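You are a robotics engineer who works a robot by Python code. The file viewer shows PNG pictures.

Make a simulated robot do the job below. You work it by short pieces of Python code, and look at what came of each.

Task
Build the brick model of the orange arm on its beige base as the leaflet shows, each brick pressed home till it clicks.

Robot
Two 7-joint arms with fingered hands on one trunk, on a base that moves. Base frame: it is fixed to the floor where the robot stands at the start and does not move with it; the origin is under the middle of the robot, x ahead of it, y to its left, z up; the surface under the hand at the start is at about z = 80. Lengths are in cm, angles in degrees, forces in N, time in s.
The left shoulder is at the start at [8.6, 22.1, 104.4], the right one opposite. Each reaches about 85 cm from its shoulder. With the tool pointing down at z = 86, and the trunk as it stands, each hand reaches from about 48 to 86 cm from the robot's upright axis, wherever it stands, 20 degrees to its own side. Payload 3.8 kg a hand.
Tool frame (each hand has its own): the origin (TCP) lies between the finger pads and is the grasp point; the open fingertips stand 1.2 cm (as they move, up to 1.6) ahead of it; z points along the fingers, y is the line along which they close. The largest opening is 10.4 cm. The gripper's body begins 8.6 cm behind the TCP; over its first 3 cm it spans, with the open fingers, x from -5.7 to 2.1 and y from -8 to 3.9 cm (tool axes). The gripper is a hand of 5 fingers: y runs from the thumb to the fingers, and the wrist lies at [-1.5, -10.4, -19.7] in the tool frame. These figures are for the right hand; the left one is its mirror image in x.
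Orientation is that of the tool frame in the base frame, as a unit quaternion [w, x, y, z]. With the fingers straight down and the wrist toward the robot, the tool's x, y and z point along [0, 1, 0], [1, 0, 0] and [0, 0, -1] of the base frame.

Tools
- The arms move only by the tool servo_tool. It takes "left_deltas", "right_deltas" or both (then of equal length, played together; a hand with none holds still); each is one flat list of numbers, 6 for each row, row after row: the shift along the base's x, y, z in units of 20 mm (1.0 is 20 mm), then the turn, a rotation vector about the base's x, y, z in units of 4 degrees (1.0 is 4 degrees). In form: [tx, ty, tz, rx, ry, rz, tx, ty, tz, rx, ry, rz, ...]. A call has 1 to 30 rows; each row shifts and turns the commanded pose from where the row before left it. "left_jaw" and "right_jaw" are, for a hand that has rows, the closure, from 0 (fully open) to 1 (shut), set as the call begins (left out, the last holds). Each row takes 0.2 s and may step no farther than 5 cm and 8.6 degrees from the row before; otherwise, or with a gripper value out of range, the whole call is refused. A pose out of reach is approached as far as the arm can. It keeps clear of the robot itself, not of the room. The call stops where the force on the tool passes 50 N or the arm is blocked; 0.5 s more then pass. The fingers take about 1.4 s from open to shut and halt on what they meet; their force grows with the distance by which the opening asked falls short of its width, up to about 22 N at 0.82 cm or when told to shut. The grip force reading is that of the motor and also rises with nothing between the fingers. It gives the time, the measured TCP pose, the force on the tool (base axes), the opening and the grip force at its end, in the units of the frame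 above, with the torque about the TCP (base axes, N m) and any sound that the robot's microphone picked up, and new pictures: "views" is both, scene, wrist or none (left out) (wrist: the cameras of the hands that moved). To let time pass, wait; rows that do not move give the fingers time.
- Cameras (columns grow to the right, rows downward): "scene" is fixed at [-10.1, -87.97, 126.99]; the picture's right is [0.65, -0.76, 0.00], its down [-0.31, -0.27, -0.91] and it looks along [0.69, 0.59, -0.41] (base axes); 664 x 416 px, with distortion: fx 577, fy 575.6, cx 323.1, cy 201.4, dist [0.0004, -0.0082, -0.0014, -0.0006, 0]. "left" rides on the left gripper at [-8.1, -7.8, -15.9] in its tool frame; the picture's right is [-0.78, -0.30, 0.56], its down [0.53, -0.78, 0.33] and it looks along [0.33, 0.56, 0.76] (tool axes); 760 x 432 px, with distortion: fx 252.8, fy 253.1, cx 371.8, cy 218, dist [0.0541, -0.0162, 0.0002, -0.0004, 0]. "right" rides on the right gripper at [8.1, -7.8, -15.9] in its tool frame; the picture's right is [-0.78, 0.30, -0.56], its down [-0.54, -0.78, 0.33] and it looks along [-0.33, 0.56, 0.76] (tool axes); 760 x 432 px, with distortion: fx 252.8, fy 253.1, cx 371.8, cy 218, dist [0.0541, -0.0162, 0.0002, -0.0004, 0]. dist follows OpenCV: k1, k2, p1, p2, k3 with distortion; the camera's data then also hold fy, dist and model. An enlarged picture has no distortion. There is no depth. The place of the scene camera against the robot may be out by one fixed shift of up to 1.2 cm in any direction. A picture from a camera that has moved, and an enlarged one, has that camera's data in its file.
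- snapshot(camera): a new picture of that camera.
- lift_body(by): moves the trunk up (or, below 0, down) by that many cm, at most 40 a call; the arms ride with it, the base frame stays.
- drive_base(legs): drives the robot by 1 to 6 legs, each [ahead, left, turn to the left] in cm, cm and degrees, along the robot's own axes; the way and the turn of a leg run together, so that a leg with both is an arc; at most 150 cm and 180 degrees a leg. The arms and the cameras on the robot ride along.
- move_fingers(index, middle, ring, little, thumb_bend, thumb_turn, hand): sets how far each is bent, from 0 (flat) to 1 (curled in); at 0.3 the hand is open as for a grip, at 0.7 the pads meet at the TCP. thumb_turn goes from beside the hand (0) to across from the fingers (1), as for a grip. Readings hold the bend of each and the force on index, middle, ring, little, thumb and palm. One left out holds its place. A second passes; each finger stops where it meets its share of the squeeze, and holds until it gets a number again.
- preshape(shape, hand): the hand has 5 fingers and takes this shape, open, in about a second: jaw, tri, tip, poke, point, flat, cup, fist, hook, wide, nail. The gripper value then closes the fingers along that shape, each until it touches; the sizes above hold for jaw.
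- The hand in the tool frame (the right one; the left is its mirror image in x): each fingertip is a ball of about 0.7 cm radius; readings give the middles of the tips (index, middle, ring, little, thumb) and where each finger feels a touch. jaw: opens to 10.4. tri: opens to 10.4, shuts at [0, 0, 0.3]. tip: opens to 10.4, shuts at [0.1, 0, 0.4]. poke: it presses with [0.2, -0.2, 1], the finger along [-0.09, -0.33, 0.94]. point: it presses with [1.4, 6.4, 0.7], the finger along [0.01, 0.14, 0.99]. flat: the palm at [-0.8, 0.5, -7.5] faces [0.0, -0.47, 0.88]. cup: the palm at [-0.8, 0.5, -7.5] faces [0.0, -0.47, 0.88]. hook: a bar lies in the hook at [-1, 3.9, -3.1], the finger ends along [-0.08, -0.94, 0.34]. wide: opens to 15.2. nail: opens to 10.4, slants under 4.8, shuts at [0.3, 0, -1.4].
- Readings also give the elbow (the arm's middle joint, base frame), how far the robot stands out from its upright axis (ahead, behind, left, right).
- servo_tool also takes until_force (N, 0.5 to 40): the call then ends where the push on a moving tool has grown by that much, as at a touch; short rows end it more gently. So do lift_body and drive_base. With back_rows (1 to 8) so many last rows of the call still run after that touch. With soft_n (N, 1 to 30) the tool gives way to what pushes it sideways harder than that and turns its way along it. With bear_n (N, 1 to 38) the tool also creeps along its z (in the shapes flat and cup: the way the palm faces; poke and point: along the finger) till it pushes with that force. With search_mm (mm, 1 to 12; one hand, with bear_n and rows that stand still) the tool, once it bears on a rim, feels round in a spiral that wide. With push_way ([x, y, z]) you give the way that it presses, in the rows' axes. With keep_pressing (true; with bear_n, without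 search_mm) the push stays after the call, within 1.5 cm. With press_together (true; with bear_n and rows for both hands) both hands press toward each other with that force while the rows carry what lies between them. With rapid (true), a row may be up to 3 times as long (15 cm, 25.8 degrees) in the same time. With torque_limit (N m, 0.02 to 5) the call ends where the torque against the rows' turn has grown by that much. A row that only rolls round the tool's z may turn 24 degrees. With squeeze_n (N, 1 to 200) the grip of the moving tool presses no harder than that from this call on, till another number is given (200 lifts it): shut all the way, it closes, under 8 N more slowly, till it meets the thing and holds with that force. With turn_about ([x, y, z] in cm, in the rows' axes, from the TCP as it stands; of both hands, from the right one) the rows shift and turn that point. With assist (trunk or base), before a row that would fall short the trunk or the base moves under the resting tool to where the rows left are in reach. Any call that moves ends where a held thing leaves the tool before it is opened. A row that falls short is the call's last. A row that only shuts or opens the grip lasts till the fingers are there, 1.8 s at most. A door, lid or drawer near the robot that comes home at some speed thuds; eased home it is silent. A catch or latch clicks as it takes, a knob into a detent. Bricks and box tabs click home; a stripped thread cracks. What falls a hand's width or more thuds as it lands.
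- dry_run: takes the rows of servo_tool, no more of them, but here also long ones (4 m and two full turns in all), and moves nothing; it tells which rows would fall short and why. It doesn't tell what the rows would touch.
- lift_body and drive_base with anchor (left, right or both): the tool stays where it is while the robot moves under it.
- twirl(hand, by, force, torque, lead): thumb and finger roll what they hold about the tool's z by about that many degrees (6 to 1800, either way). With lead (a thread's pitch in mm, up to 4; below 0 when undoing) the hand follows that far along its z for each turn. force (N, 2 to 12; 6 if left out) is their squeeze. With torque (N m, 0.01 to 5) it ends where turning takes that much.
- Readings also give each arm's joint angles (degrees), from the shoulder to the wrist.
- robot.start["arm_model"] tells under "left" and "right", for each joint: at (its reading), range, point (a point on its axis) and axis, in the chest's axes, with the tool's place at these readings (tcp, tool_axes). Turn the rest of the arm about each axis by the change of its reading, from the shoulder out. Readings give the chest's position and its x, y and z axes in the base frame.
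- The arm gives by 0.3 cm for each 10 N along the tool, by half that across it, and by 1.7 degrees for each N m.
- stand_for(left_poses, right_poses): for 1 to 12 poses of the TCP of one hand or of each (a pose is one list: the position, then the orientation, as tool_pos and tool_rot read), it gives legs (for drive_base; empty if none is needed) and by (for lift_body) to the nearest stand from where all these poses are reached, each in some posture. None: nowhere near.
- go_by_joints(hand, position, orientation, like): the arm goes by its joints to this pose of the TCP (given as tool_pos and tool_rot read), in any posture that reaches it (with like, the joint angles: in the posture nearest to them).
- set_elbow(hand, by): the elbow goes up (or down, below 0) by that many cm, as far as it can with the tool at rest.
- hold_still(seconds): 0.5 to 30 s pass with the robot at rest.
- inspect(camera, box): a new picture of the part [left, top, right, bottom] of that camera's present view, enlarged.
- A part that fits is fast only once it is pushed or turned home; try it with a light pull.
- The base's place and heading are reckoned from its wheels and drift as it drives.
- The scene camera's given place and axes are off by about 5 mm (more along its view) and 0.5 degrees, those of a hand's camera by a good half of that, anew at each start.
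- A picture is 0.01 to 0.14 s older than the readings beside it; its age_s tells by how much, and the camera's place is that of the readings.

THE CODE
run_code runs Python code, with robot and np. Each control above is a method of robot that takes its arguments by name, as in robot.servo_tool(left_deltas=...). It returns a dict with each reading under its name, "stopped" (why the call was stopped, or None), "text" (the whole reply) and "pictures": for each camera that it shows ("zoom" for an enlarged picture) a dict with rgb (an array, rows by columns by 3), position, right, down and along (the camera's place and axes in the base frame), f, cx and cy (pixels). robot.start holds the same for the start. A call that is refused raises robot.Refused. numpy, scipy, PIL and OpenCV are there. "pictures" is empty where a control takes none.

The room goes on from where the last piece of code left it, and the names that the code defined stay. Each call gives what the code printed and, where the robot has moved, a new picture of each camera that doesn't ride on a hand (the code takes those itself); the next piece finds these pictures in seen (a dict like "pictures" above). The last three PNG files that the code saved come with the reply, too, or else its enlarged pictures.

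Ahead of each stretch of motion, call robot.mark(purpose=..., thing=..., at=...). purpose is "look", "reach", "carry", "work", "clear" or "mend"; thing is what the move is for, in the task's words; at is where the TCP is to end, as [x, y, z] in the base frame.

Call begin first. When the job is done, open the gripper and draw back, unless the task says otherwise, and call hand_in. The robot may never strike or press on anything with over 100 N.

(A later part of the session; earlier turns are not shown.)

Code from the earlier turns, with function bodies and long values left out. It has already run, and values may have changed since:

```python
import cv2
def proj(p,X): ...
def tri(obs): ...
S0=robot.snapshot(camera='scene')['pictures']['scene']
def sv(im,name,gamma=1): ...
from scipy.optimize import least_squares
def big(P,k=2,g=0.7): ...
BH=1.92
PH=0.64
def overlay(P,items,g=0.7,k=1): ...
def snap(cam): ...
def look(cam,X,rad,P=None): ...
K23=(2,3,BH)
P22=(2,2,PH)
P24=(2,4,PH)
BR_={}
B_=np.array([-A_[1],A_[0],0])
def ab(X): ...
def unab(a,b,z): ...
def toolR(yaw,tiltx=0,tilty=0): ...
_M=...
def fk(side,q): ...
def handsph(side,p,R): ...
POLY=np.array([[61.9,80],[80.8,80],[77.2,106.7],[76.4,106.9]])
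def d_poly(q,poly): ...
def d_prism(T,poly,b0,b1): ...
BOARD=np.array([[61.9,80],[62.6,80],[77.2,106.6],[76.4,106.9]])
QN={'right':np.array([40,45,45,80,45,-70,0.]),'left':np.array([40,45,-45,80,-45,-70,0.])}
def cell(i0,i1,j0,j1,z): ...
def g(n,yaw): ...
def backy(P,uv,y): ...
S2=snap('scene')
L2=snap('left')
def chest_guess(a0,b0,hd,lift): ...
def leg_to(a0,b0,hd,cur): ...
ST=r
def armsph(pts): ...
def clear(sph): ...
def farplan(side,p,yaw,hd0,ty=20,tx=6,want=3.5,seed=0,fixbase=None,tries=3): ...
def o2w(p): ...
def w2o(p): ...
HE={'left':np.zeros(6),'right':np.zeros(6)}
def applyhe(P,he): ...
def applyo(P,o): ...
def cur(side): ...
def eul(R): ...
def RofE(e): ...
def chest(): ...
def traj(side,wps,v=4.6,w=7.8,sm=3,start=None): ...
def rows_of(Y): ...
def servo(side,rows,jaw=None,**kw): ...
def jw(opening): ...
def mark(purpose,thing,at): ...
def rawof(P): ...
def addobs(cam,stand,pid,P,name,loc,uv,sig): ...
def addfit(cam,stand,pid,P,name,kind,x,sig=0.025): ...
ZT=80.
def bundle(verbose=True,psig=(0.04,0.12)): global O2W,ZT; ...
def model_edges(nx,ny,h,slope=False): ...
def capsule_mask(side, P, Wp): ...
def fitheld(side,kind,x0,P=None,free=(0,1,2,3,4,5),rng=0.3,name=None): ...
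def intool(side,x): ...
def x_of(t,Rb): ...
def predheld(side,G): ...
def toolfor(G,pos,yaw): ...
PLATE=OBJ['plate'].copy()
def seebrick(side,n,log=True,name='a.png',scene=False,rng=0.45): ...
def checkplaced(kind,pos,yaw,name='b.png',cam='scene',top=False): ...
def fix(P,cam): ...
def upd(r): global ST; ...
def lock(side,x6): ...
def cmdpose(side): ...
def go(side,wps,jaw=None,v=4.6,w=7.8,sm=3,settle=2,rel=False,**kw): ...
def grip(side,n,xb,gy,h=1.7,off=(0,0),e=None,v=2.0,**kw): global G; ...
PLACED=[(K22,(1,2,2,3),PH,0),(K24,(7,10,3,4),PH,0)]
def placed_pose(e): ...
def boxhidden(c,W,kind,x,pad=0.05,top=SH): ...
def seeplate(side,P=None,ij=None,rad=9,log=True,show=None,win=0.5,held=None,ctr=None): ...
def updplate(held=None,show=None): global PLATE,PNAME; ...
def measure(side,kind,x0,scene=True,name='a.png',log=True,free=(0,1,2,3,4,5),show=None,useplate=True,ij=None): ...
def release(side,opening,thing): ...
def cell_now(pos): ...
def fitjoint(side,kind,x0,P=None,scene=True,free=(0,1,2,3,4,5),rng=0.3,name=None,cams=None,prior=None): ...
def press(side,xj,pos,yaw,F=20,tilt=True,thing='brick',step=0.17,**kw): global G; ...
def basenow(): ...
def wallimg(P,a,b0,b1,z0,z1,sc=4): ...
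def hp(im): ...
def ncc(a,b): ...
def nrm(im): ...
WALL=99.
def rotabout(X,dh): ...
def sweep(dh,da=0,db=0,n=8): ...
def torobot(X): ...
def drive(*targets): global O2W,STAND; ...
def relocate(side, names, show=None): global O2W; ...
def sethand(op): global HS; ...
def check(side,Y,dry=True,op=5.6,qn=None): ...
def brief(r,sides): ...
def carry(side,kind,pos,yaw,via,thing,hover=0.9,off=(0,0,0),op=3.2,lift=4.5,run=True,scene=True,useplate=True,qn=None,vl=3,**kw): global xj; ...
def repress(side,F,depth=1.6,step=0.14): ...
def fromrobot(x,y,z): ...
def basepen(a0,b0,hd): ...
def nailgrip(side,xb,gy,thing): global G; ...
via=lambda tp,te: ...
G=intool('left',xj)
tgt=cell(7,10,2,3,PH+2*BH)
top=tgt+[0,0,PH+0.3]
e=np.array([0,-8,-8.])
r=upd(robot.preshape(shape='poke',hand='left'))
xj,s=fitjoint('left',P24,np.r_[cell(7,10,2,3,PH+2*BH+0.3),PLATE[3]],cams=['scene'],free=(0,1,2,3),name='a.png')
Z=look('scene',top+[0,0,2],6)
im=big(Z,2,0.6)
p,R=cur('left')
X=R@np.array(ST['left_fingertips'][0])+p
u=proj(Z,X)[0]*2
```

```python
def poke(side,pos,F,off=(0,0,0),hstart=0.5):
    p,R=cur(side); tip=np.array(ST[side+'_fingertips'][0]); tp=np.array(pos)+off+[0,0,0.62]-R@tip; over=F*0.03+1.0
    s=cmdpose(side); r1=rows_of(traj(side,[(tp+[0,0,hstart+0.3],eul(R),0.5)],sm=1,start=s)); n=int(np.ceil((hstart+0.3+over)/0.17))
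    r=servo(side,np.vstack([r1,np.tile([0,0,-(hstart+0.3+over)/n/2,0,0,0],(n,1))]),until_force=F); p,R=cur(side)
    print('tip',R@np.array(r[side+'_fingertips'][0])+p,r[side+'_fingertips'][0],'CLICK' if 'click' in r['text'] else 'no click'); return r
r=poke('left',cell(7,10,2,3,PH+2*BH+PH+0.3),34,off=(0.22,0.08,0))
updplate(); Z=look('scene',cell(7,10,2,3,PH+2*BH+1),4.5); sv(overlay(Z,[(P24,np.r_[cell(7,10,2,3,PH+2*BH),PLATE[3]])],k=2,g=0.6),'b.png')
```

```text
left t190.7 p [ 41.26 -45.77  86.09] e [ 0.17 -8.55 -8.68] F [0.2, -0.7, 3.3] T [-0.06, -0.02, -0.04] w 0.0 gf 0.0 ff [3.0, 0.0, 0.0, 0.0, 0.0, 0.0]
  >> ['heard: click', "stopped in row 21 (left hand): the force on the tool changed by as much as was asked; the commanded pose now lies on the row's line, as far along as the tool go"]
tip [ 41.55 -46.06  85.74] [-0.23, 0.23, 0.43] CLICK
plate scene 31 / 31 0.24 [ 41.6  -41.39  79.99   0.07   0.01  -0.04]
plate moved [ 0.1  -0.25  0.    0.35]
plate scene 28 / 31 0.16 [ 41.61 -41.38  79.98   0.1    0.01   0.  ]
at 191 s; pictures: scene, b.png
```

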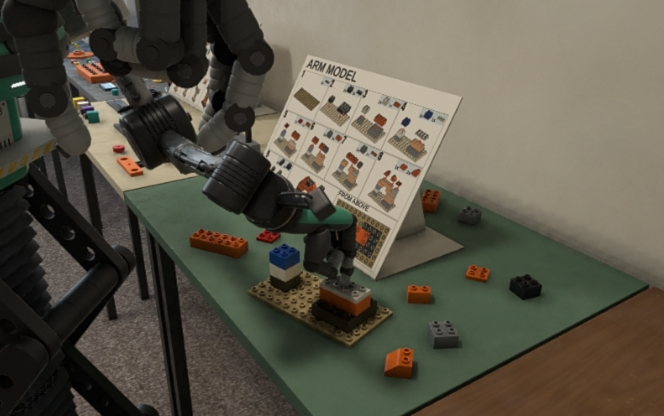

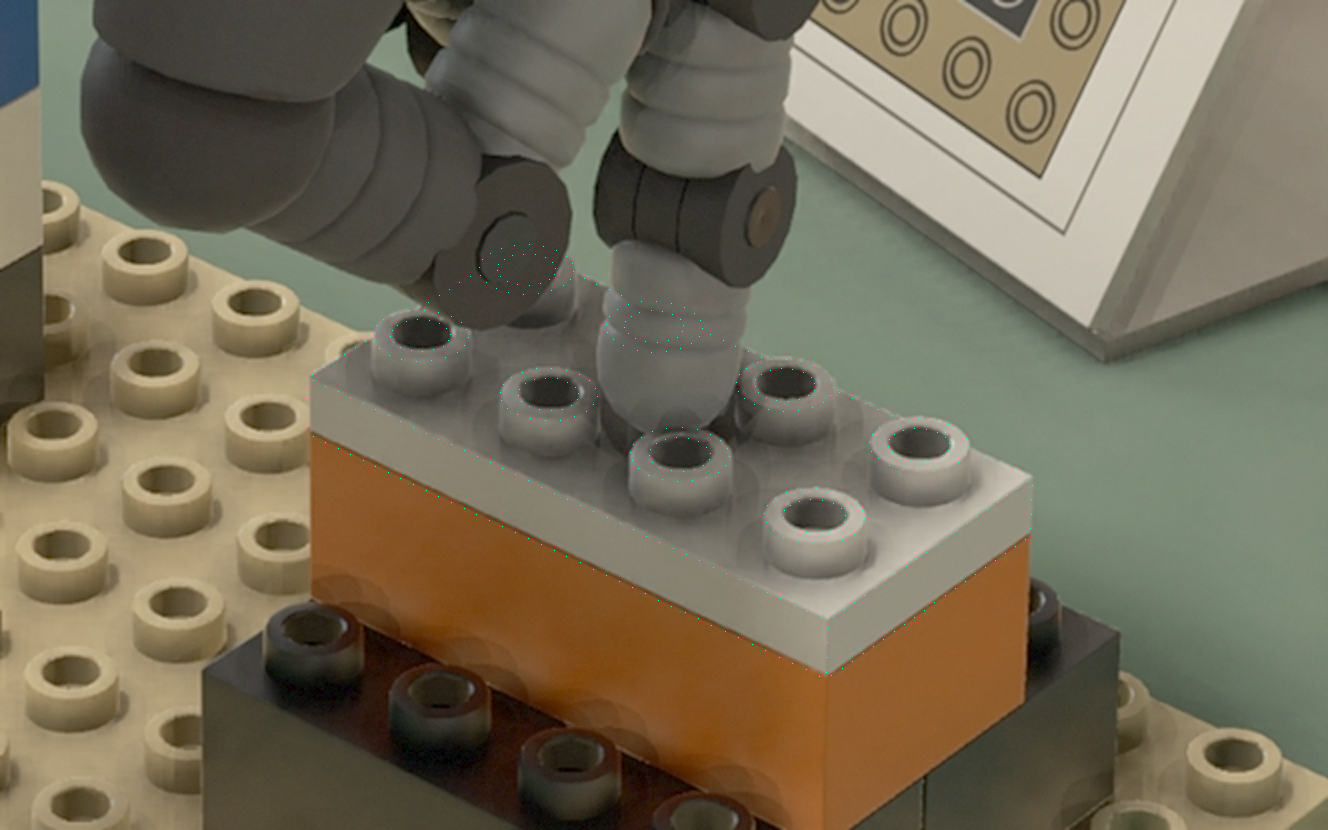

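```python
PLACED.append((P24,(7,10,2,3),PH+2*BH,0))
x=BR_['red'][1]; gy=x[3]-90; p,R=cur('left'); pr=np.r_[x[:2],83.0]
wps=[(p+[0,0,4],eul(R),2.5),([47.5,-33,91],[-35,-2,-2]),(pr+[0,0,5],gy)]
ok=check('left',traj('left',wps+[(pr-[0,0,3.5],gy)]),op=5)
if ok:
    mark('reach','red 2x2 plate',np.r_[x[:2],79.4])
    r=go('left',wps,settle=0)
    r=upd(robot.preshape(shape='nail',hand='left'))
    r=go('left',[(pr,gy,1.3)],sm=2,jaw=jw(4.3),squeeze_n=200); print(r['left_fingertips'])
    xb=seebrick('left','red'); updplate(); checkplaced(P24,cell(7,10,2,3,PH+2*BH),PLATE[3])
```

```text
rows 16 hand clr 2.5 at row 16 sph 9; arm clr 15.0 at 6; ikerr 0.0; q_end [  5.  79. -55. 125.   6. -34.  65.] elbow [ 53.  30. 118.]
every row is in reach
cmd-meas [ 0.    0.18 -0.19]
left t194.0 p [ 51.13 -21.45  87.98] e [-76.75   0.41   0.53] F [-0.3, 0.6, -0.1] T [0.02, -0.01, 0.02] w 0.0 gf 0.2 ff [0.0, 0.0, 0.0, 0.1, 0.1, 0.0]
left t196.6 p [ 51.29 -21.61  83.02] e [-76.75   0.41   0.53] F [-0.2, 1.5, -0.3] T [-0.01, -0.01, -0.02] w 4.32 gf 0.1 ff [0.0, 0.1, 0.0, 0.1, 0.0, 0.0]
[[-0.07, 2.84, -1.32], [0.89, -0.47, -4.68], [2.52, -0.75, -5.49], [3.62, -0.82, -6.02], [-0.04, -2.99, -1.48]]
red left [ 51.22 -21.32  79.96  13.2 ] [ 0.01  0.19  0.   -0.08] 0.79
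plate scene 31 / 31 0.18 [ 41.54 -41.29  79.99  -0.06  -0.01   0.  ]
plate moved [-0.06  0.1   0.   -0.13]
plate scene 31 / 31 0.17 [ 41.54 -41.29  79.99  -0.06  -0.01   0.01]
placed dz 0.01 score 0.83
at 197 s; pictures: scene, a.png, b.png
```

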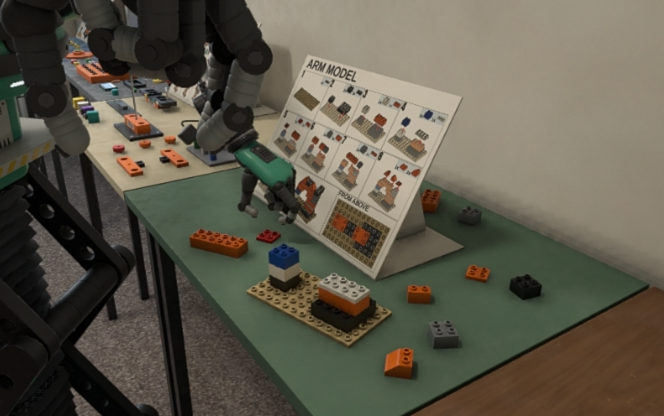

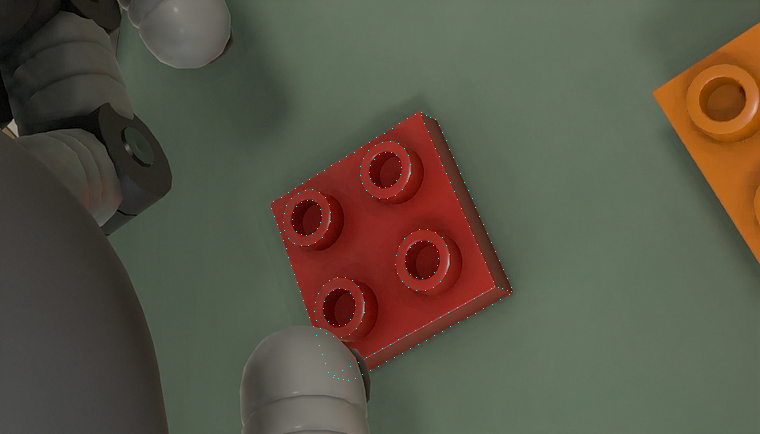

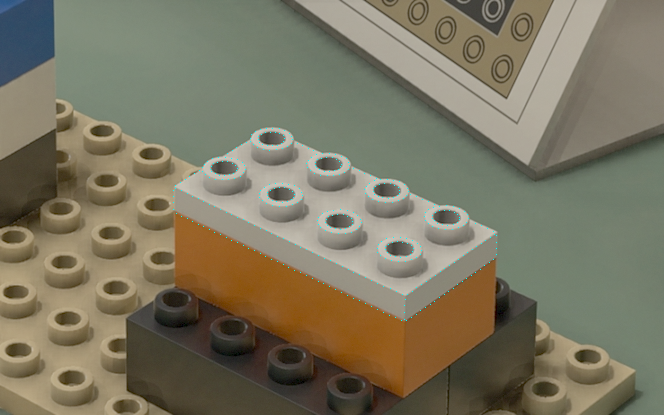

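```python
def nailgrip(side,xb,gy,thing):
    global G
    tips=np.array(ST[side+'_fingertips']); mid=(tips[0]+tips[4])/2; R=toolR(gy); c=np.r_[xb[:2],0]-R[:,1]*mid[1]; zt=ZT+0.85+mid[2]
    s=cmdpose(side); r1=rows_of(traj(side,[(c+[0,0,zt+1.0],gy,0.5)],sm=1,start=s)); n=7
    r=servo(side,np.vstack([r1,np.tile([0,0,-1.6/n/2,0,0,0],(n,1))]),until_force=3); print('expected z',zt,r[side+'_fingertips'],r.get(side+'_touch'))
    if not r['stopped'] or cur(side)[0][2]>zt+0.35: print('no proper touch'); return None
    r=servo(side,np.zeros(6),jaw=1,squeeze_n=5,bear_n=3); print(r[side+'_fingertips'],r.get(side+'_touch'))
    return r
r=nailgrip('left',xb,xb[3]-90,'red 2x2 plate')
if r:
    xh,s=fitjoint('left',P22,xb,scene=False,free=(0,1,3),name='b.png'); print(xh,s,xb); G=intool('left',xh); print(G[0])
    p,R=cur('left'); e=eul(R)
    via=lambda tp,te:[(p+[-1,-1,7],e,3),(tp+[3,3.5,2.5],te,3.5)]
    if r['left_gripper_width']>2: r=carry('left',P22,cell(1,2,2,3,PH+3*BH),PLATE[3],via,'red 2x2 plate',lift=1.6,vl=0.8,hover=0.9,op=3.2)
```

```text
left t199.7 p [ 51.21 -21.43  79.29] e [-76.75  -0.27  -0.31] F [0.0, -0.7, 1.2] T [-0.03, -0.05, 0.0] w 4.32 gf 0.1 ff [1.4, 0.0, 0.0, 0.1, 0.0, 0.0]
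  >> ["stopped in row 13 (left hand): the force on the tool changed by as much as was asked; the commanded pose now lies on the row's line, as far along as the tool go"]
expected z 79.4100336657776 [[-0.12, 2.9, -1.45], [0.89, -0.47, -4.68], [2.52, -0.75, -5.49], [3.62, -0.82, -6.02], [-0.04, -2.99, -1.48]] [[-0.54, 2.58, -0.62], None, None, None, None]
left t201.4 p [ 51.15 -21.49  79.26] e [-76.64  -0.38  -0.3 ] F [-0.2, 1.1, 3.6] T [0.02, 0.01, 0.0] w 2.73 gf 4.7 ff [6.7, 0.0, 0.1, 0.0, 7.2, 0.1]
[[-0.25, 1.87, -1.44], [0.94, -0.37, -5.38], [2.58, -0.71, -6.2], [3.64, -0.78, -6.69], [-0.27, -2.31, -1.48]] [[-0.09, 1.54, -1.08], None, None, None, [-0.08, -1.65, -0.99]]
[ 51.27 -21.25  79.96  12.31   0.     0.  ] [0.74] [ 51.22 -21.32  79.96  13.2 ]
[ 0.17 -0.2  -0.7 ]
hover [ 41.38 -35.1   86.98] [-89.01  -0.38  -0.3 ]
rows 12 hand clr 2.4 at row 0 sph 9; arm clr 14.8 at 10; ikerr 0.0; q_end [ 21.  50. -51. 125.  26. -60.  33.] elbow [ 52.  20. 107.]
every row is in reach
left t204.5 p [ 41.44 -35.13  87.15] e [-89.39  -0.35  -0.23] F [0.5, -0.8, 1.0] T [0.02, 0.01, 0.02] w 2.67 gf 4.8 ff [4.9, 0.0, 0.0, 0.0, 4.9, 0.1]
[13.1, 45.6, -42.3, 124.8, 25.6, -62.4, 25.3] cmd-meas [-0.04  0.04 -0.14]
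plate scene 30 / 31 0.16 [ 41.54 -41.29  79.99  -0.06  -0.01   0.02]
plate moved [-0. -0.  0.  0.]
plate left 27 / 28 0.12 [ 41.71 -41.21  80.03   0.04   0.07   0.14]
held [ 41.47 -35.08  87.53  -0.58  -1.59  -7.65] [0.72 0.76]
pred [ 41.61 -34.92  87.85  -0.44   0.07  -0.04] target [ 41.55 -34.89  86.36] -0.05956824791527873
at 205 s; pictures: scene, b.png, a.png
```

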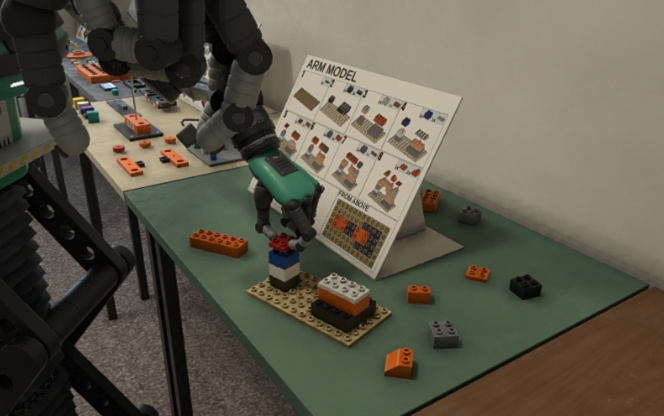

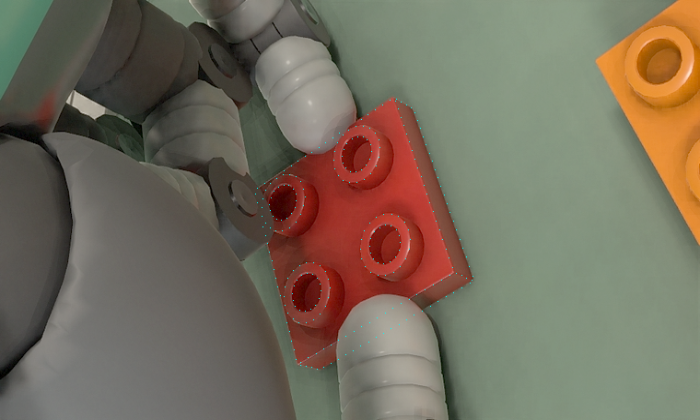

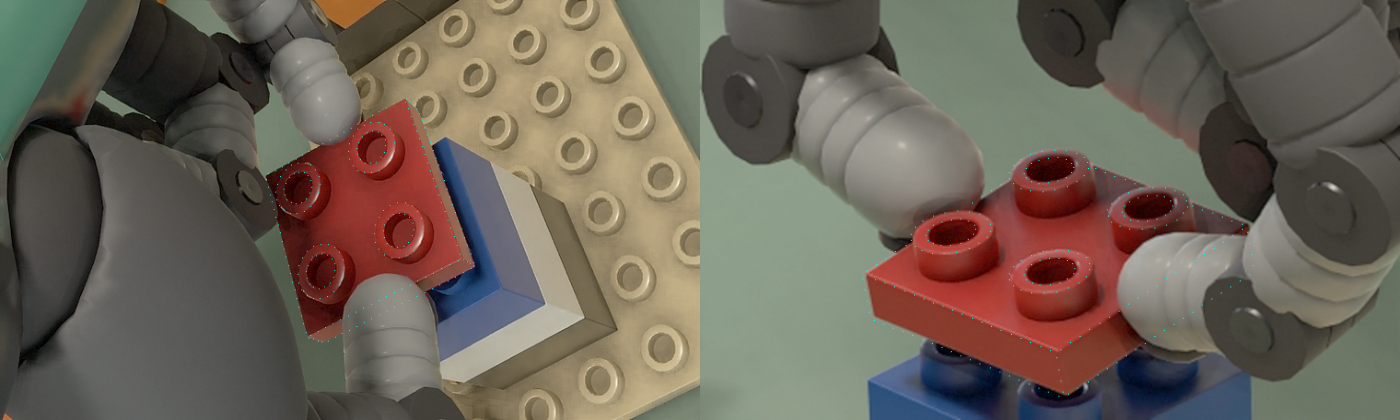

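```python
tgt=cell(1,2,2,3,PH+3*BH)
r=press('left',xj,tgt,PLATE[3],F=7,thing='red 2x2 plate'); print(r['left_fingertips'],r['left_touch'])
xj=measure('left',P22,np.r_[tgt+[0,0,0.3],PLATE[3]],log=False); print(predheld('left',G),cell(1,2,2,3,PH+3*BH),PLATE[3])
```

```text
corr [ 0.03  0.2  -1.16] [ 0.44 -7.63  1.67] cmd-meas [-0.04  0.04 -0.14]
left t208.2 p [ 41.35 -34.92  85.88] e [-89.02  -8.13   1.34] F [0.3, -0.1, 2.9] T [0.04, 0.02, 0.02] w 2.68 gf 5.6 ff [6.4, 0.1, 0.0, 0.0, 6.4, 0.0]
  >> ["stopped in row 16 (left hand): the force on the tool changed by as much as was asked; the commanded pose now lies on the row's line, as far along as the tool go"]
pred [ 41.43 -34.88  86.25  -0.13  -0.1    0.16] target [ 41.54 -34.89  86.36] no click
[[-0.16, 2.04, -1.42], [0.92, -0.34, -5.65], [2.5, -0.58, -6.43], [3.69, -0.6, -6.87], [-0.16, -2.13, -1.47]] [[-0.19, 1.63, -1.28], None, None, None, [0.02, -1.64, -1.13]]
plate scene 31 / 31 0.17 [ 41.54 -41.48  79.99  -0.13  -0.02   0.01]
plate moved [-0.   -0.18  0.   -0.07]
plate scene 31 / 31 0.16 [ 41.54 -41.47  79.99  -0.12  -0.01   0.01]
plate left 24 / 25 0.1 [ 41.59 -41.32  79.97   0.01   0.05   0.08]
held [ 41.55 -35.05  86.61  -0.31  -1.32   0.03] [0.68 0.76]
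[ 41.43 -34.88  86.25  -0.13  -0.1    0.16] [ 41.55 -35.08  86.36] -0.12615173884625872
at 208 s; pictures: scene, a.png
```

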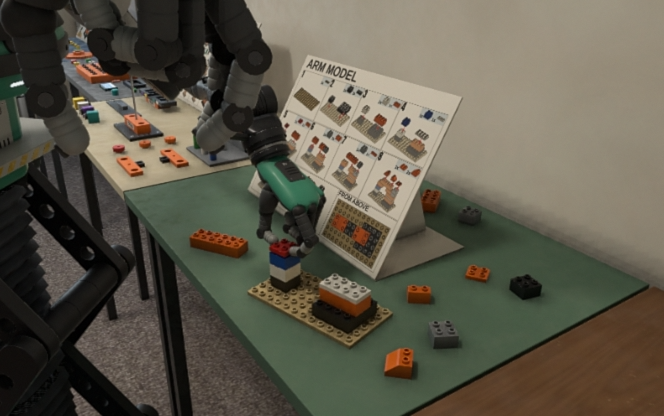

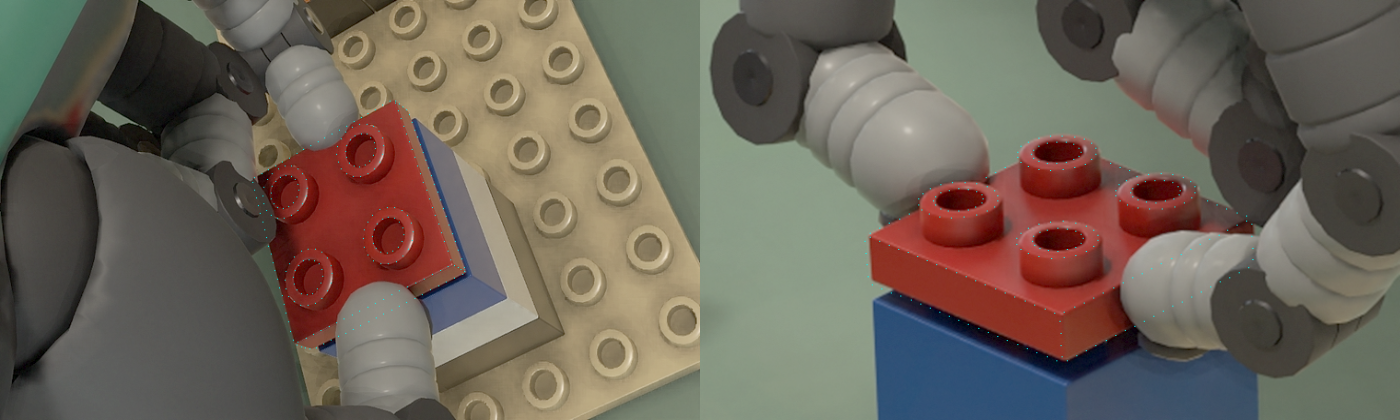

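```python
def pokehome(side,kind,cells,z,e,F,thing,off):
    r=release(side,4.6,thing)
    top=cell(*cells,z+kind[2]+0.3); p,R=cur(side); e=np.array(e,float)
    r=go(side,[(p+[0,0,2.0],eul(R),1.5),(top+off+[0,0,2.8],e,2)],sm=2,settle=0)
    mark('work',thing,top+[0,0,0.7])
    r=upd(robot.preshape(shape='poke',hand=side)); brief(r,[side]); print(r[side+'_fingertips'])
    updplate(); x0=np.r_[cell(*cells,z+0.28),PLATE[3]]
    xj,s=fitjoint(side,kind,x0,cams=['scene'],free=(0,1,3),name='a.png'); print(xj,s,x0)
    if np.abs(xj[:2]-x0[:2]).max()>0.2 or abs(xj[3]-x0[3])>3: print('not seated'); return None
    r=poke(side,cell(*cells,z+kind[2]+0.28),F,off=off)
    updplate(); Z=look('scene',cell(*cells,z+1),2.5+kind[1]*0.5); sv(overlay(Z,[(kind,np.r_[cell(*cells,z),PLATE[3]])],k=2,g=0.6),'b.png'); return r
r=pokehome('left',P22,(1,2,2,3),PH+3*BH,[-89,-6,-6],26,'red 2x2 plate',np.array([0.08,0.12,0]))
```

```text
cmd-meas [ 0.09  0.04 -0.01]
left t209.7 p [ 41.49 -34.85  85.81] e [-89.02  -8.13   1.34] F [-0.2, -0.3, -1.0] T [-0.01, -0.01, 0.01] w 4.52 gf 0.0 ff [0.0, 0.0, 0.0, 0.0, 0.0, 0.0]
left t210.9 p [ 41.6  -34.95  90.05] e [-88.63  -5.82  -5.9 ] F [-0.2, -0.6, 0.1] T [-0.01, -0.01, 0.01] w 4.52 gf 0.0 ff [0.1, 0.1, 0.1, 0.0, 0.0, 0.1]
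left t212.5 p [ 41.6  -34.97  90.01] e [-88.51  -5.82  -5.89] F [0.1, 0.6, -0.5] T [0.01, -0.01, 0.05] w 0.01 gf 0.0 ff [0.0, 0.0, 0.0, 0.0, 0.0, 0.1]
[[-0.2, 0.57, 0.52], [0.88, -0.33, -4.5], [2.48, -0.7, -4.89], [3.77, -0.88, -5.61], [-1.25, 0.14, -3.65]]
plate scene 31 / 31 0.18 [ 41.54 -41.47  79.99  -0.13  -0.01   0.01]
plate moved [ 0.    0.    0.   -0.01]
[ 41.59 -35.02  86.64   0.53   0.     0.  ] [0.77] [ 41.55 -35.07  86.64  -0.13]
left t217.0 p [ 41.79 -34.74  88.1 ] e [-88.66  -5.95  -7.39] F [-0.2, -1.6, 3.0] T [-0.05, 0.01, 0.06] w 0.01 gf 0.0 ff [3.4, 0.1, 0.0, 0.1, 0.0, 0.0]
  >> ['heard: click', "stopped in row 19 (left hand): the force on the tool changed by as much as was asked; the commanded pose now lies on the row's line, as far along as the tool go"]
tip [ 41.58 -35.48  87.73] [-0.17, 0.68, 0.48] CLICK
plate scene 26 / 31 0.21 [ 41.74 -42.05  79.95  -0.67   0.06  -0.08]
plate moved [ 0.2  -0.58  0.   -0.54]
plate scene 31 / 31 0.15 [ 41.69 -42.09  79.99  -0.73  -0.01  -0.  ]
at 217 s; pictures: scene, a.png, b.png
```

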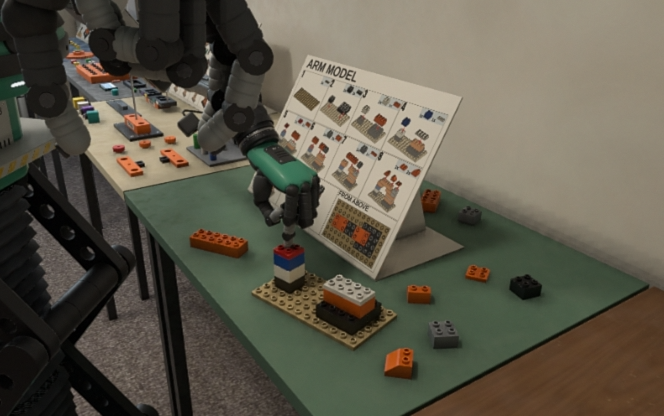

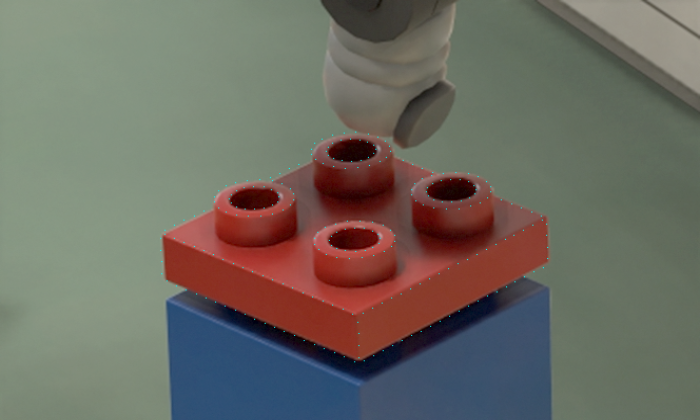

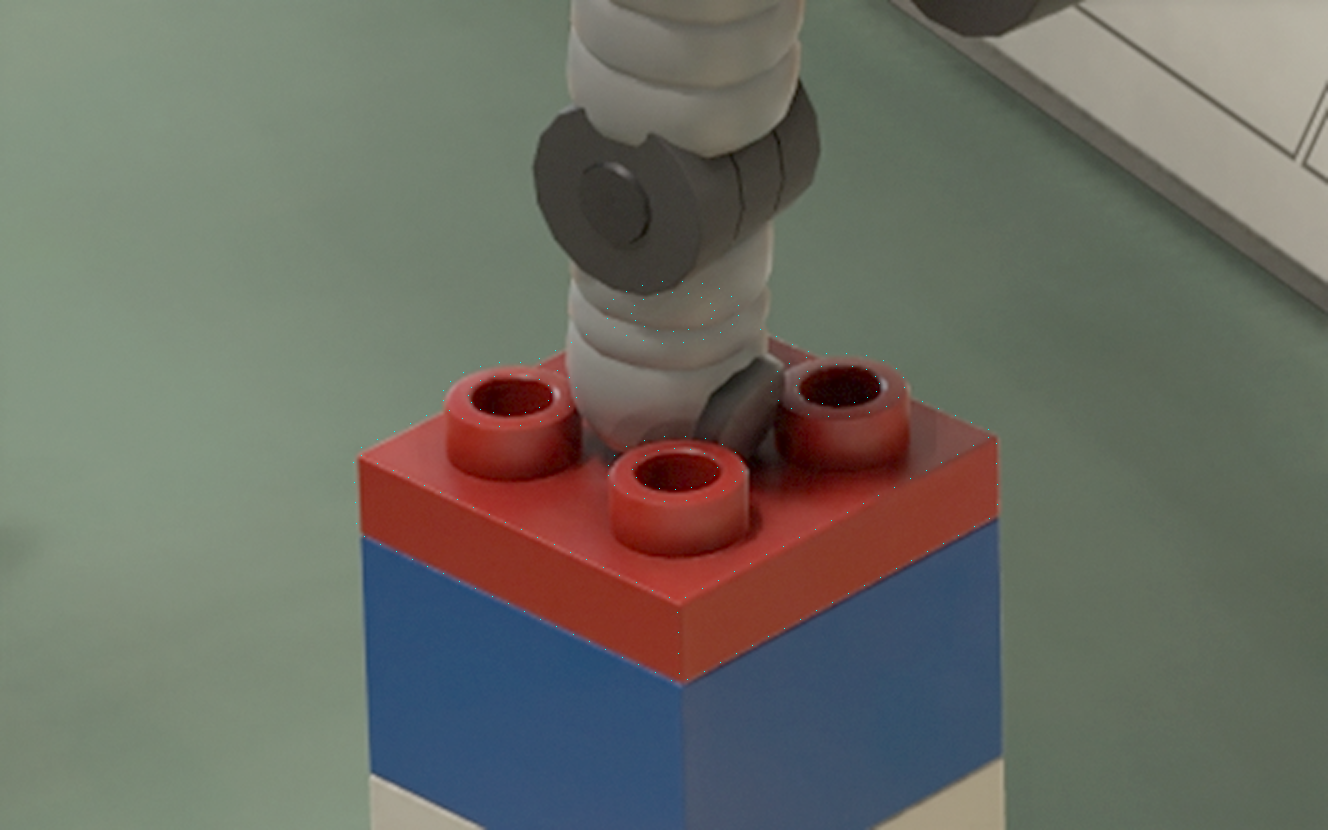

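```python
PLACED.append((P22,(1,2,2,3),PH+3*BH,0))
def farplan(side,p,yaw,hd0,ty=20,tx=6,want=3.5,seed=0,fixbase=None,tries=3,liftr=(20,30),b00=-12):
    m=_M[side]; lo=np.r_[m['rg'][:,0]+6,8,-30,-110,liftr[0]-.01,-ty-.01,-tx-.01]; hi=np.r_[m['rg'][:,1]-6,28,8,110,liftr[1]+.01,ty+.01,tx+.01]; lo[3]=20; best=None; rs=np.random.RandomState(seed)
    if fixbase is not None: lo[7:11]=np.array(fixbase)-0.01; hi[7:11]=np.array(fixbase)+0.01
    def parts(x):
        cp,C=chest_guess(*x[7:11]); R=toolR(yaw,tiltx=x[12],tilty=x[11]); t,Rt,pts,_=fk(side,x[:7]); D=(C@Rt)@R.T
        return C@t+cp-p,np.array([D[2,1]-D[1,2],D[0,2]-D[2,0],D[1,0]-D[0,1],3-np.trace(D)])*20,clear(armsph(pts@C.T+cp)),clear(handsph(side,p,R)),pts@C.T+cp
    def f(x):
        ep,er,ca,ch,_=parts(x)
        return np.r_[ep*3,er*2,np.minimum(ca-want,0)*.5,np.minimum(ch-want,0)*.5,np.array(basepen(*x[7:10]))*3,x[11]*0.02,x[12]*0.05,x[9]*0.002,(x[10]-20)*0.02,(x[:7]-QN[side])*0.001]
    for k in range(tries):
        q0=np.array([20,80,-35,60,140,-40,-90.])+rs.randn(7)*(30 if k else 0)
        s=least_squares(f,np.clip(np.r_[q0,18,b00,hd0,20,0,0],lo+.005,hi-.005),bounds=(lo,hi),max_nfev=60,ftol=1e-4,xtol=1e-4)
        if best is None or s.cost<best.cost: best=s
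    x=best.x; ep,er,ca,ch,pts=parts(x)
    return x,'err %.1f/%.1f arm %.1f hand %.1f(%d) base %s tilt y%.0f x%.0f q %s elbow %s wrist %s'%(np.linalg.norm(ep),np.linalg.norm(er),ca.min(),ch.min(),ch.argmin(),np.round(x[7:11],1),x[11],x[12],np.round(x[:7]),np.round(ab(pts[3])),np.round(ab(pts[5])))
sethand(5.0)
for n,opts in [('or4B',[('right',180,85),('left',0,-85)]),('or3B',[('right',180,85),('left',0,-85)]),('greyB',[('right',90,60),('right',0,40)]),('black4H',[('left',0,-45),('right',180,85)]),('or3A',[('left',-180,-30)])]:
    for side,dy,hd in opts:
        xx,txt=farplan(side,np.r_[BR_[n][1][:2],81.55],BR_[n][1][3]+dy,hd,ty=18,tx=4,tries=2); print(n,side,round(BR_[n][1][3]+dy),txt)
```

```text
or4B right 111 err 0.0/0.0 arm 3.5 hand 3.4(19) base [ 20.2 -20.2  85.3  25.5] tilt y-10 x3 q [ -55.   68.   11.   53.  158.  -53. -135.] elbow [ 69. -29. 124.] wrist [ 92. -21. 102.]
or4B left -69 err 0.1/0.2 arm 1.3 hand 2.7(13) base [ 21.1  -4.4 -88.3  28.4] tilt y-15 x4 q [-60.  55.  19.  61. 158. -27. -68.] elbow [ 67.   8. 125.] wrist [ 88.  -2. 101.]
or3B right 94 err 0.0/0.0 arm 3.4 hand 3.4(20) base [ 20.  -20.4  84.2  24.3] tilt y2 x4 q [ -29.   77.  -15.   53.  158.  -48. -104.] elbow [ 70. -25. 123.] wrist [ 92. -12. 102.]
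or3B left -86 err 0.1/0.1 arm 1.5 hand 2.0(20) base [ 21.5  -4.8 -90.   27.9] tilt y-17 x4 q [-60.  50.  21.  47. 158. -52. -88.] elbow [ 67.   8. 124.] wrist [ 90.   6. 101.]
greyB right 93 err 0.0/0.0 arm 3.5 hand 4.4(18) base [ 15.8 -21.3  61.2  20. ] tilt y-11 x2 q [  12.   74.  -37.   46.  141.  -56. -114.] elbow [ 63. -40. 117.] wrist [ 90. -32. 102.]
greyB right 3 err 0.0/0.0 arm 3.4 hand 1.0(20) base [ 15.3 -25.1  55.4  20. ] tilt y18 x4 q [ 10.  74. -35.  68.  85. -23.  29.] elbow [ 60. -48. 117.] wrist [ 83. -32. 101.]
black4H left -75 err 0.0/0.0 arm 3.9 hand 2.6(13) base [ 15.2   2.1 -53.8  20. ] tilt y-10 x-1 q [ 14.  71. -35.  46. 138. -46. -68.] elbow [ 59.  25. 116.] wrist [ 88.  20. 100.]
black4H right 105 err 0.0/0.0 arm 3.5 hand 3.5(19) base [ 21.5 -19.2  89.9  21.7] tilt y-11 x2 q [ -39.   78.   -0.   58.  158.  -41. -114.] elbow [ 72. -19. 122.] wrist [ 92.  -2. 101.]
or3A left -82 err 0.0/0.0 arm 5.2 hand 3.3(18) base [ 18.4  -4.6 -12.1  20. ] tilt y18 x3 q [ 21.  62. -39.  86.  81. -36. -57.] elbow [ 38.  39. 113.] wrist [ 66.  28. 101.]
at 217 s; pictures: none, as the robot has not moved
```

```python
for fb in [(18.5,-22,90,20),(18.5,-22,90,26),(18.5,-18,90,26),(18.5,-26,90,20),(19.5,-22,90,20),(17,-22,90,24)]:
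    for n,dy in [('or4B',180),('or3B',180),('black4H',180)]:
        xx,txt=farplan('right',np.r_[BR_[n][1][:2],81.55],BR_[n][1][3]+dy,0,ty=18,tx=6,tries=1,fixbase=fb); print(n,txt)
```

```text
or4B err 0.1/0.1 arm 1.8 hand 1.3(19) base [ 18.5 -22.   90.   20. ] tilt y-1 x6 q [ -60.   64.   33.   50.  135.  -68. -116.] elbow [ 68. -29. 119.] wrist [ 94. -19. 102.]
or3B err 0.0/0.1 arm 2.8 hand 2.4(19) base [ 18.5 -22.   90.   20. ] tilt y6 x6 q [-60.  76.  18.  52. 155. -56. -97.] elbow [ 69. -24. 121.] wrist [ 93. -11. 102.]
black4H err 0.1/0.0 arm 2.1 hand 3.9(18) base [ 18.5 -22.   90.   20. ] tilt y-10 x6 q [  11.   82.  -52.   47.  158.  -46. -110.] elbow [ 69. -17. 120.] wrist [ 91.  -0. 102.]
or4B err 0.0/0.0 arm 3.0 hand 2.3(19) base [ 18.5 -22.   90.   26. ] tilt y-5 x6 q [ -39.   69.   -6.   37.  158.  -62. -131.] elbow [ 68. -25. 123.] wrist [ 93. -19. 102.]
or3B err 0.0/0.1 arm 2.4 hand 2.6(19) base [ 18.5 -22.   90.   26. ] tilt y6 x6 q [ -11.   71.  -32.   33.  158.  -59. -104.] elbow [ 68. -20. 122.] wrist [ 93. -11. 102.]
black4H err 0.2/0.1 arm 1.4 hand 4.7(12) base [ 18.5 -22.   90.   26. ] tilt y-15 x6 q [  15.   70.  -55.   34.  158.  -44. -119.] elbow [ 67. -15. 121.] wrist [ 90.  -1. 102.]
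or4B err 0.0/0.0 arm 3.0 hand 3.2(19) base [ 18.5 -18.   90.   26. ] tilt y-8 x6 q [ -54.   65.    8.   43.  158.  -59. -137.] elbow [ 67. -24. 123.] wrist [ 92. -20. 102.]
or3B err 0.0/0.0 arm 3.0 hand 3.8(19) base [ 18.5 -18.   90.   26. ] tilt y2 x6 q [ -41.   71.   -4.   45.  158.  -52. -108.] elbow [ 68. -21. 124.] wrist [ 91. -12. 102.]
black4H err 0.1/0.1 arm 2.1 hand 4.3(18) base [ 18.5 -18.   90.   26. ] tilt y-12 x6 q [   2.   72.  -43.   37.  158.  -46. -119.] elbow [ 68. -14. 122.] wrist [ 91.  -1. 102.]
or4B err 0.1/0.1 arm 2.3 hand 1.8(19) base [ 18.5 -26.   90.   20. ] tilt y-2 x6 q [ -60.   68.   29.   52.  141.  -63. -115.] elbow [ 68. -31. 120.] wrist [ 94. -19. 102.]
or3B err 0.0/0.0 arm 2.9 hand 3.4(19) base [ 18.5 -26.   90.   20. ] tilt y3 x6 q [-57.  81.  13.  54. 158. -50. -96.] elbow [ 70. -26. 122.] wrist [ 92. -11. 102.]
black4H err 0.1/0.1 arm 1.4 hand 4.7(18) base [ 18.5 -26.   90.   20. ] tilt y-14 x6 q [  34.   79.  -74.   44.  158.  -43. -109.] elbow [ 69. -19. 120.] wrist [ 90.  -1. 102.]
or4B err 0.1/0.1 arm 1.6 hand 1.2(19) base [ 19.5 -22.   90.   20. ] tilt y-0 x6 q [ -60.   60.   38.   54.  128.  -68. -112.] elbow [ 68. -30. 118.] wrist [ 94. -18. 102.]
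or3B err 0.1/0.1 arm 3.1 hand 1.9(19) base [ 19.5 -22.   90.   20. ] tilt y8 x6 q [-60.  75.  21.  54. 150. -57. -94.] elbow [ 70. -24. 121.] wrist [ 93. -11. 102.]
black4H err 0.0/0.0 arm 2.7 hand 3.5(18) base [ 19.5 -22.   90.   20. ] tilt y-9 x6 q [  10.   83.  -52.   49.  158.  -46. -108.] elbow [ 70. -17. 121.] wrist [ 92.  -0. 102.]
or4B err 0.1/0.0 arm 2.4 hand 3.0(19) base [ 17. -22.  90.  24.] tilt y-7 x6 q [ -50.   69.    6.   41.  158.  -60. -132.] elbow [ 67. -26. 122.] wrist [ 92. -20. 102.]
or3B err 0.1/0.0 arm 2.2 hand 3.4(20) base [ 17. -22.  90.  24.] tilt y0 x6 q [ -36.   75.   -7.   45.  158.  -51. -105.] elbow [ 67. -23. 123.] wrist [ 91. -12. 102.]
black4H err 0.2/0.1 arm 0.8 hand 4.6(12) base [ 17. -22.  90.  24.] tilt y-15 x6 q [  16.   72.  -55.   34.  158.  -45. -118.] elbow [ 66. -15. 120.] wrist [ 90.  -1. 102.]
at 217 s; pictures: none, as the robot has not moved
```

```python
Lk=snap('left')
# rods, from the scene and earlier left pictures
Sx=snap('scene'); 
L2f=fix({**L2,'raw':rawof(L2)},'left'); S2f=fix({**S2,'raw':{k:v for k,v in S0.items() if k!='rgb'}},'scene')
L2f=applyhe(rawof(L2),HE['left'])
print(ab(tri([(S2f,(245,78)),(L2f,(353,246))])[0]),tri([(S2f,(245,78)),(L2f,(353,246))])[1])
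x=BR_['or3A'][1]; gy=x[3]-180; sethand(5)
for ty,tx in [(12,0),(15,0),(15,4),(18,3)]:
    R=toolR(gy,tilty=ty,tiltx=tx); p=np.r_[x[:2],81.6]; print(ty,tx,[(round(clear(handsph('left',p+[0,0,dz],R)).min(),1),int(clear(handsph('left',p+[0,0,dz],R)).argmin())) for dz in (0,3,8)])
p,R=cur('left'); e=[gy,15,2]; po=np.r_[x[:2],84.8]
wps=[(p+[0,0,3],eul(R),2),(unab(56,-12,90),[-85,0,0]),(unab(58,16,88),[gy,10,0]),(unab(62,22.5,88),e),(po+[0,0,1.5],e,3),(po,e,1.5)]
check('left',traj('left',wps+[(po-[0,0,3.2],e)]),op=5)
```

```text
[72.76 34.47 98.46] [array([ 0.1, -0. ]), array([-0. ,  0.1])]
12 0 [(np.float64(1.6), 19), (np.float64(1.6), 18), (np.float64(2.2), 12)]
15 0 [(np.float64(2.2), 18), (np.float64(2.2), 18), (np.float64(1.9), 12)]
15 4 [(np.float64(3.0), 18), (np.float64(3.0), 18), (np.float64(1.7), 12)]
18 3 [(np.float64(3.4), 18), (np.float64(3.1), 12), (np.float64(1.5), 12)]
rows 20 hand clr 1.4 at row 15 sph 3; arm clr 4.1 at 19; ikerr 0.0; q_end [  51.  104. -106.   93.   20.   13.   39.] elbow [ 49.  34. 128.]
every row is in reach
at 217 s; pictures: scene
```

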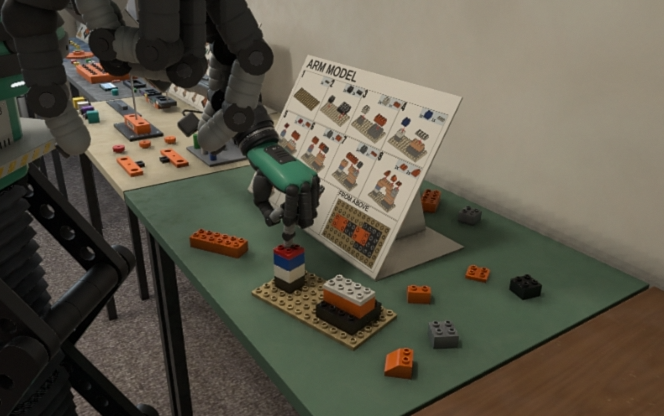

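```python
RODS=[(72.8,34.5),(72.5,40.5)]
def clear(sph):
    T=ab(sph[:,:3]); d=np.minimum(d_prism(T,BOARD,-28.5,14.5),WALL-T[:,0])
    d=np.minimum(d,np.minimum(d_prism(T,POLY,-20.2,-19.2),d_prism(T,POLY,5,6.2)))
    for a,b in RODS: d=np.minimum(d,np.hypot(np.hypot(T[:,0]-a,T[:,1]-b),np.maximum(T[:,2]-98.8,0))-0.9)
    return d-sph[:,3]
e=[gy,12,2]
w1=[(p+[0,0,3],eul(R),2),(unab(55,-12,90.5),[-85,0,0])]
w2=[(unab(57,17,87.5),[gy,10,0]),(unab(62,23.3,86.5),e),(po+[0,0,1]+1.0*B_,e,3),(po,e,1.2)]
ok=check('left',traj('left',w1+w2+[(po-[0,0,3.2],e)]),op=5)
if ok:
    mark('reach','orange 2x3 brick',np.r_[x[:2],81.6])
    r=go('left',w1,settle=0); r=upd(robot.preshape(shape='tri',hand='left'))
    r=go('left',w2,jaw=jw(5.0),squeeze_n=200); print(r['left_joint angles'],ab(o2w(r['left_elbow'])))
    xb=seebrick('left','or3A'); updplate(); checkplaced(P22,cell(1,2,2,3,PH+3*BH),PLATE[3]); sv(snap('left')['rgb'],'c.png',0.7)
```

```text
rows 21 hand clr 2.3 at row 19 sph 18; arm clr 4.5 at 20; ikerr 0.0; q_end [ 43. 103. -99.  91.  17.  16.  46.] elbow [ 50.  34. 129.]
every row is in reach
left t218.9 p [ 49.93 -26.16  90.41] e [-84.8    0.13   0.34] F [0.3, -0.2, -1.3] T [-0.01, 0.01, 0.01] w 0.01 gf 0.0 ff [0.0, 0.1, 0.0, 0.0, 0.1, 0.0]
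left t223.8 p [77.62  0.84 84.6 ] e [-81.66  11.79   2.25] F [0.2, 0.0, 0.4] T [0.03, 0.01, -0.01] w 4.99 gf 0.0 ff [0.0, 0.0, 0.0, 0.0, 0.0, 0.1]
[89.2, 113.1, -126.0, 94.3, -50.5, 22.8, 99.6] [ 44.    36.96 125.21]
or3A left [77.39  1.15 79.96 98.25] [-0.13  0.24  0.   -0.16] 0.76
plate scene 31 / 31 0.18 [ 41.61 -41.83  79.99  -0.44  -0.01   0.01]
plate moved [-0.12  0.21  0.    0.23]
plate scene 31 / 31 0.16 [ 41.62 -41.84  79.99  -0.45  -0.01  -0.  ]
placed dz 0.01 score 0.83
at 224 s; pictures: scene, a.png, b.png, c.png
```

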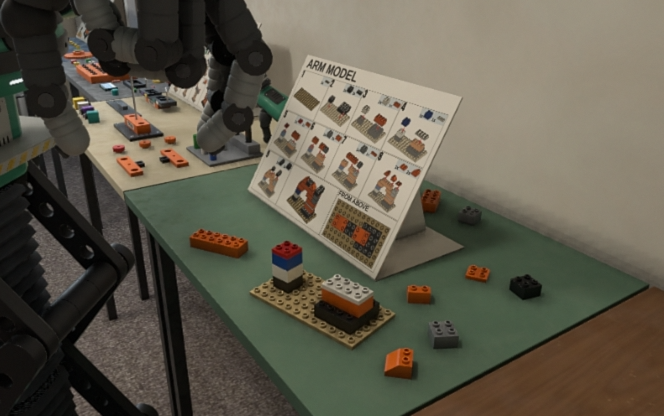

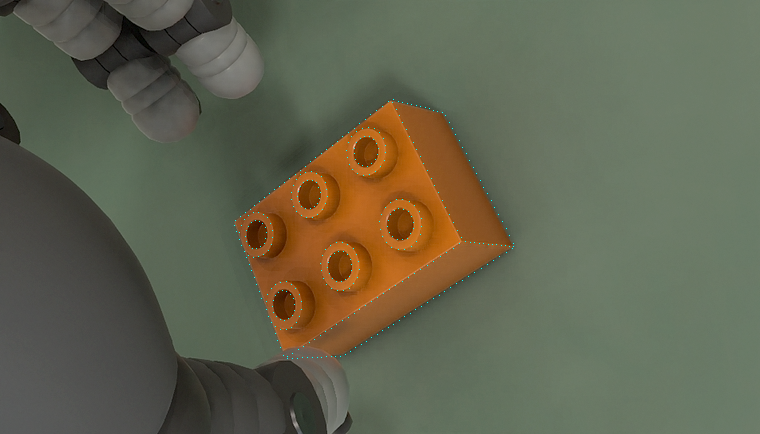

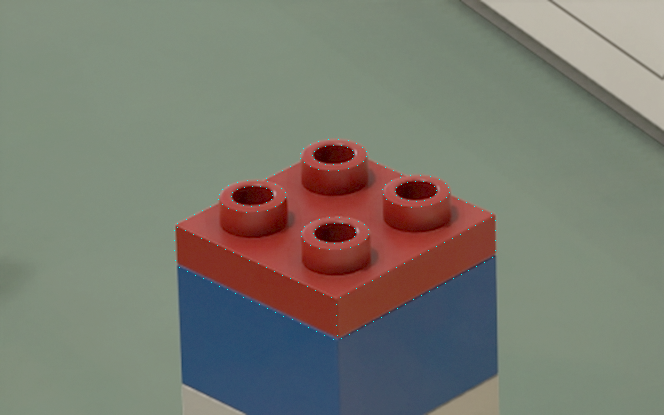

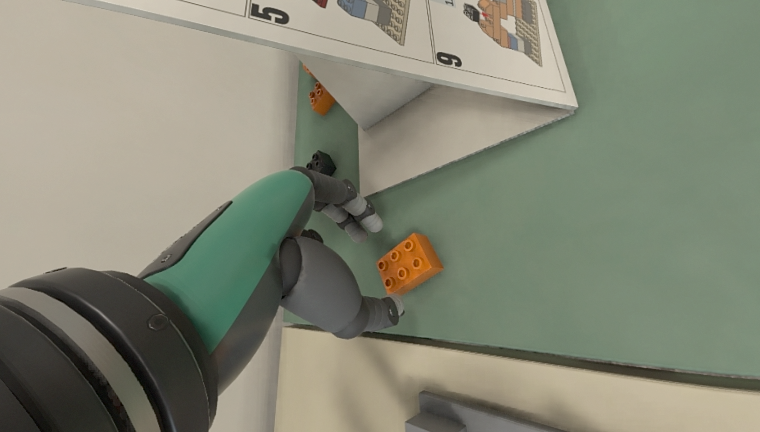

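```python
r=grip('left','or3A',xb,None,h=1.68,e=[xb[3]-180,12,2],off=(0.55,0),v=1.5)
xh,s=fitjoint('left',K23,xb,scene=False,name='b.png'); print(xh,s); xh[3]-=180; G=intool('left',xh); GL=G; print(G[0])
p,R=cur('left'); e=eul(R)
wps=[(p+[0,0,2.5]+0.6*B_,e,1.5),(unab(66,23.3,87),e),(unab(59,22,93),e)]
if r['left_gripper_width']>1.5 and check('left',traj('left',wps),op=3.2):
    mark('carry','orange 2x3 brick',cell(1,3,2,3,PH+3*BH+PH+1.6)); r=go('left',wps,settle=0); print(r['left_joint angles'])
b=basenow(); sweep(85-b[2],14.5-b[0],-18-b[1])
```

```text
left t225.6 p [77.71  1.18 81.63] e [-81.59  11.99   1.76] F [-0.8, 0.8, 1.0] T [-0.03, 0.0, 0.0] w 4.99 gf 0.0 ff [0.0, 0.0, 0.0, 0.1, 0.1, 0.0]
left t227.3 p [77.69  1.21 81.63] e [-81.59  11.99   1.76] F [-0.2, 0.8, 0.5] T [-0.02, -0.01, 0.02] w 2.43 gf 21.5 ff [9.4, 10.8, 0.0, 0.0, 20.2, 0.0]
[[-0.84, 1.82, 0.32], [0.93, 1.88, 0.42], [2.47, -0.71, -6.01], [3.58, -0.82, -6.55], [-0.01, -2.16, 0.35]] [[-0.82, 1.54, 0.46], [0.77, 1.37, 0.41], None, None, [0.0, -1.73, 0.4]]
G [-0.65  0.07  1.57]
[ 77.54   1.12  79.97 100.74   0.4   -0.57] [0.75]
[-0.5   0.12  1.59]
rows 8 hand clr 1.9 at row 2 sph 18; arm clr 4.5 at 0; ikerr 0.0; q_end [  50.  140. -107.  131.   -5.   12.   56.] elbow [ 35.  37. 140.]
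every row is in reach
left t229.4 p [62.72  5.48 93.03] e [-81.7   12.33   1.75] F [0.1, -0.7, 1.1] T [-0.01, -0.02, 0.01] w 2.32 gf 22.4 ff [10.1, 10.7, 0.0, 0.1, 20.9, 0.1]
[67.2, 145.6, -112.0, 131.1, -54.2, 19.5, 99.0]
[('left', np.float64(8.1), array([-33. ,   0.3,  93. ])), ('right', np.float64(11.4), array([ 54.1,  20.8, 118.8]))]
at 229 s; pictures: scene, b.png
```

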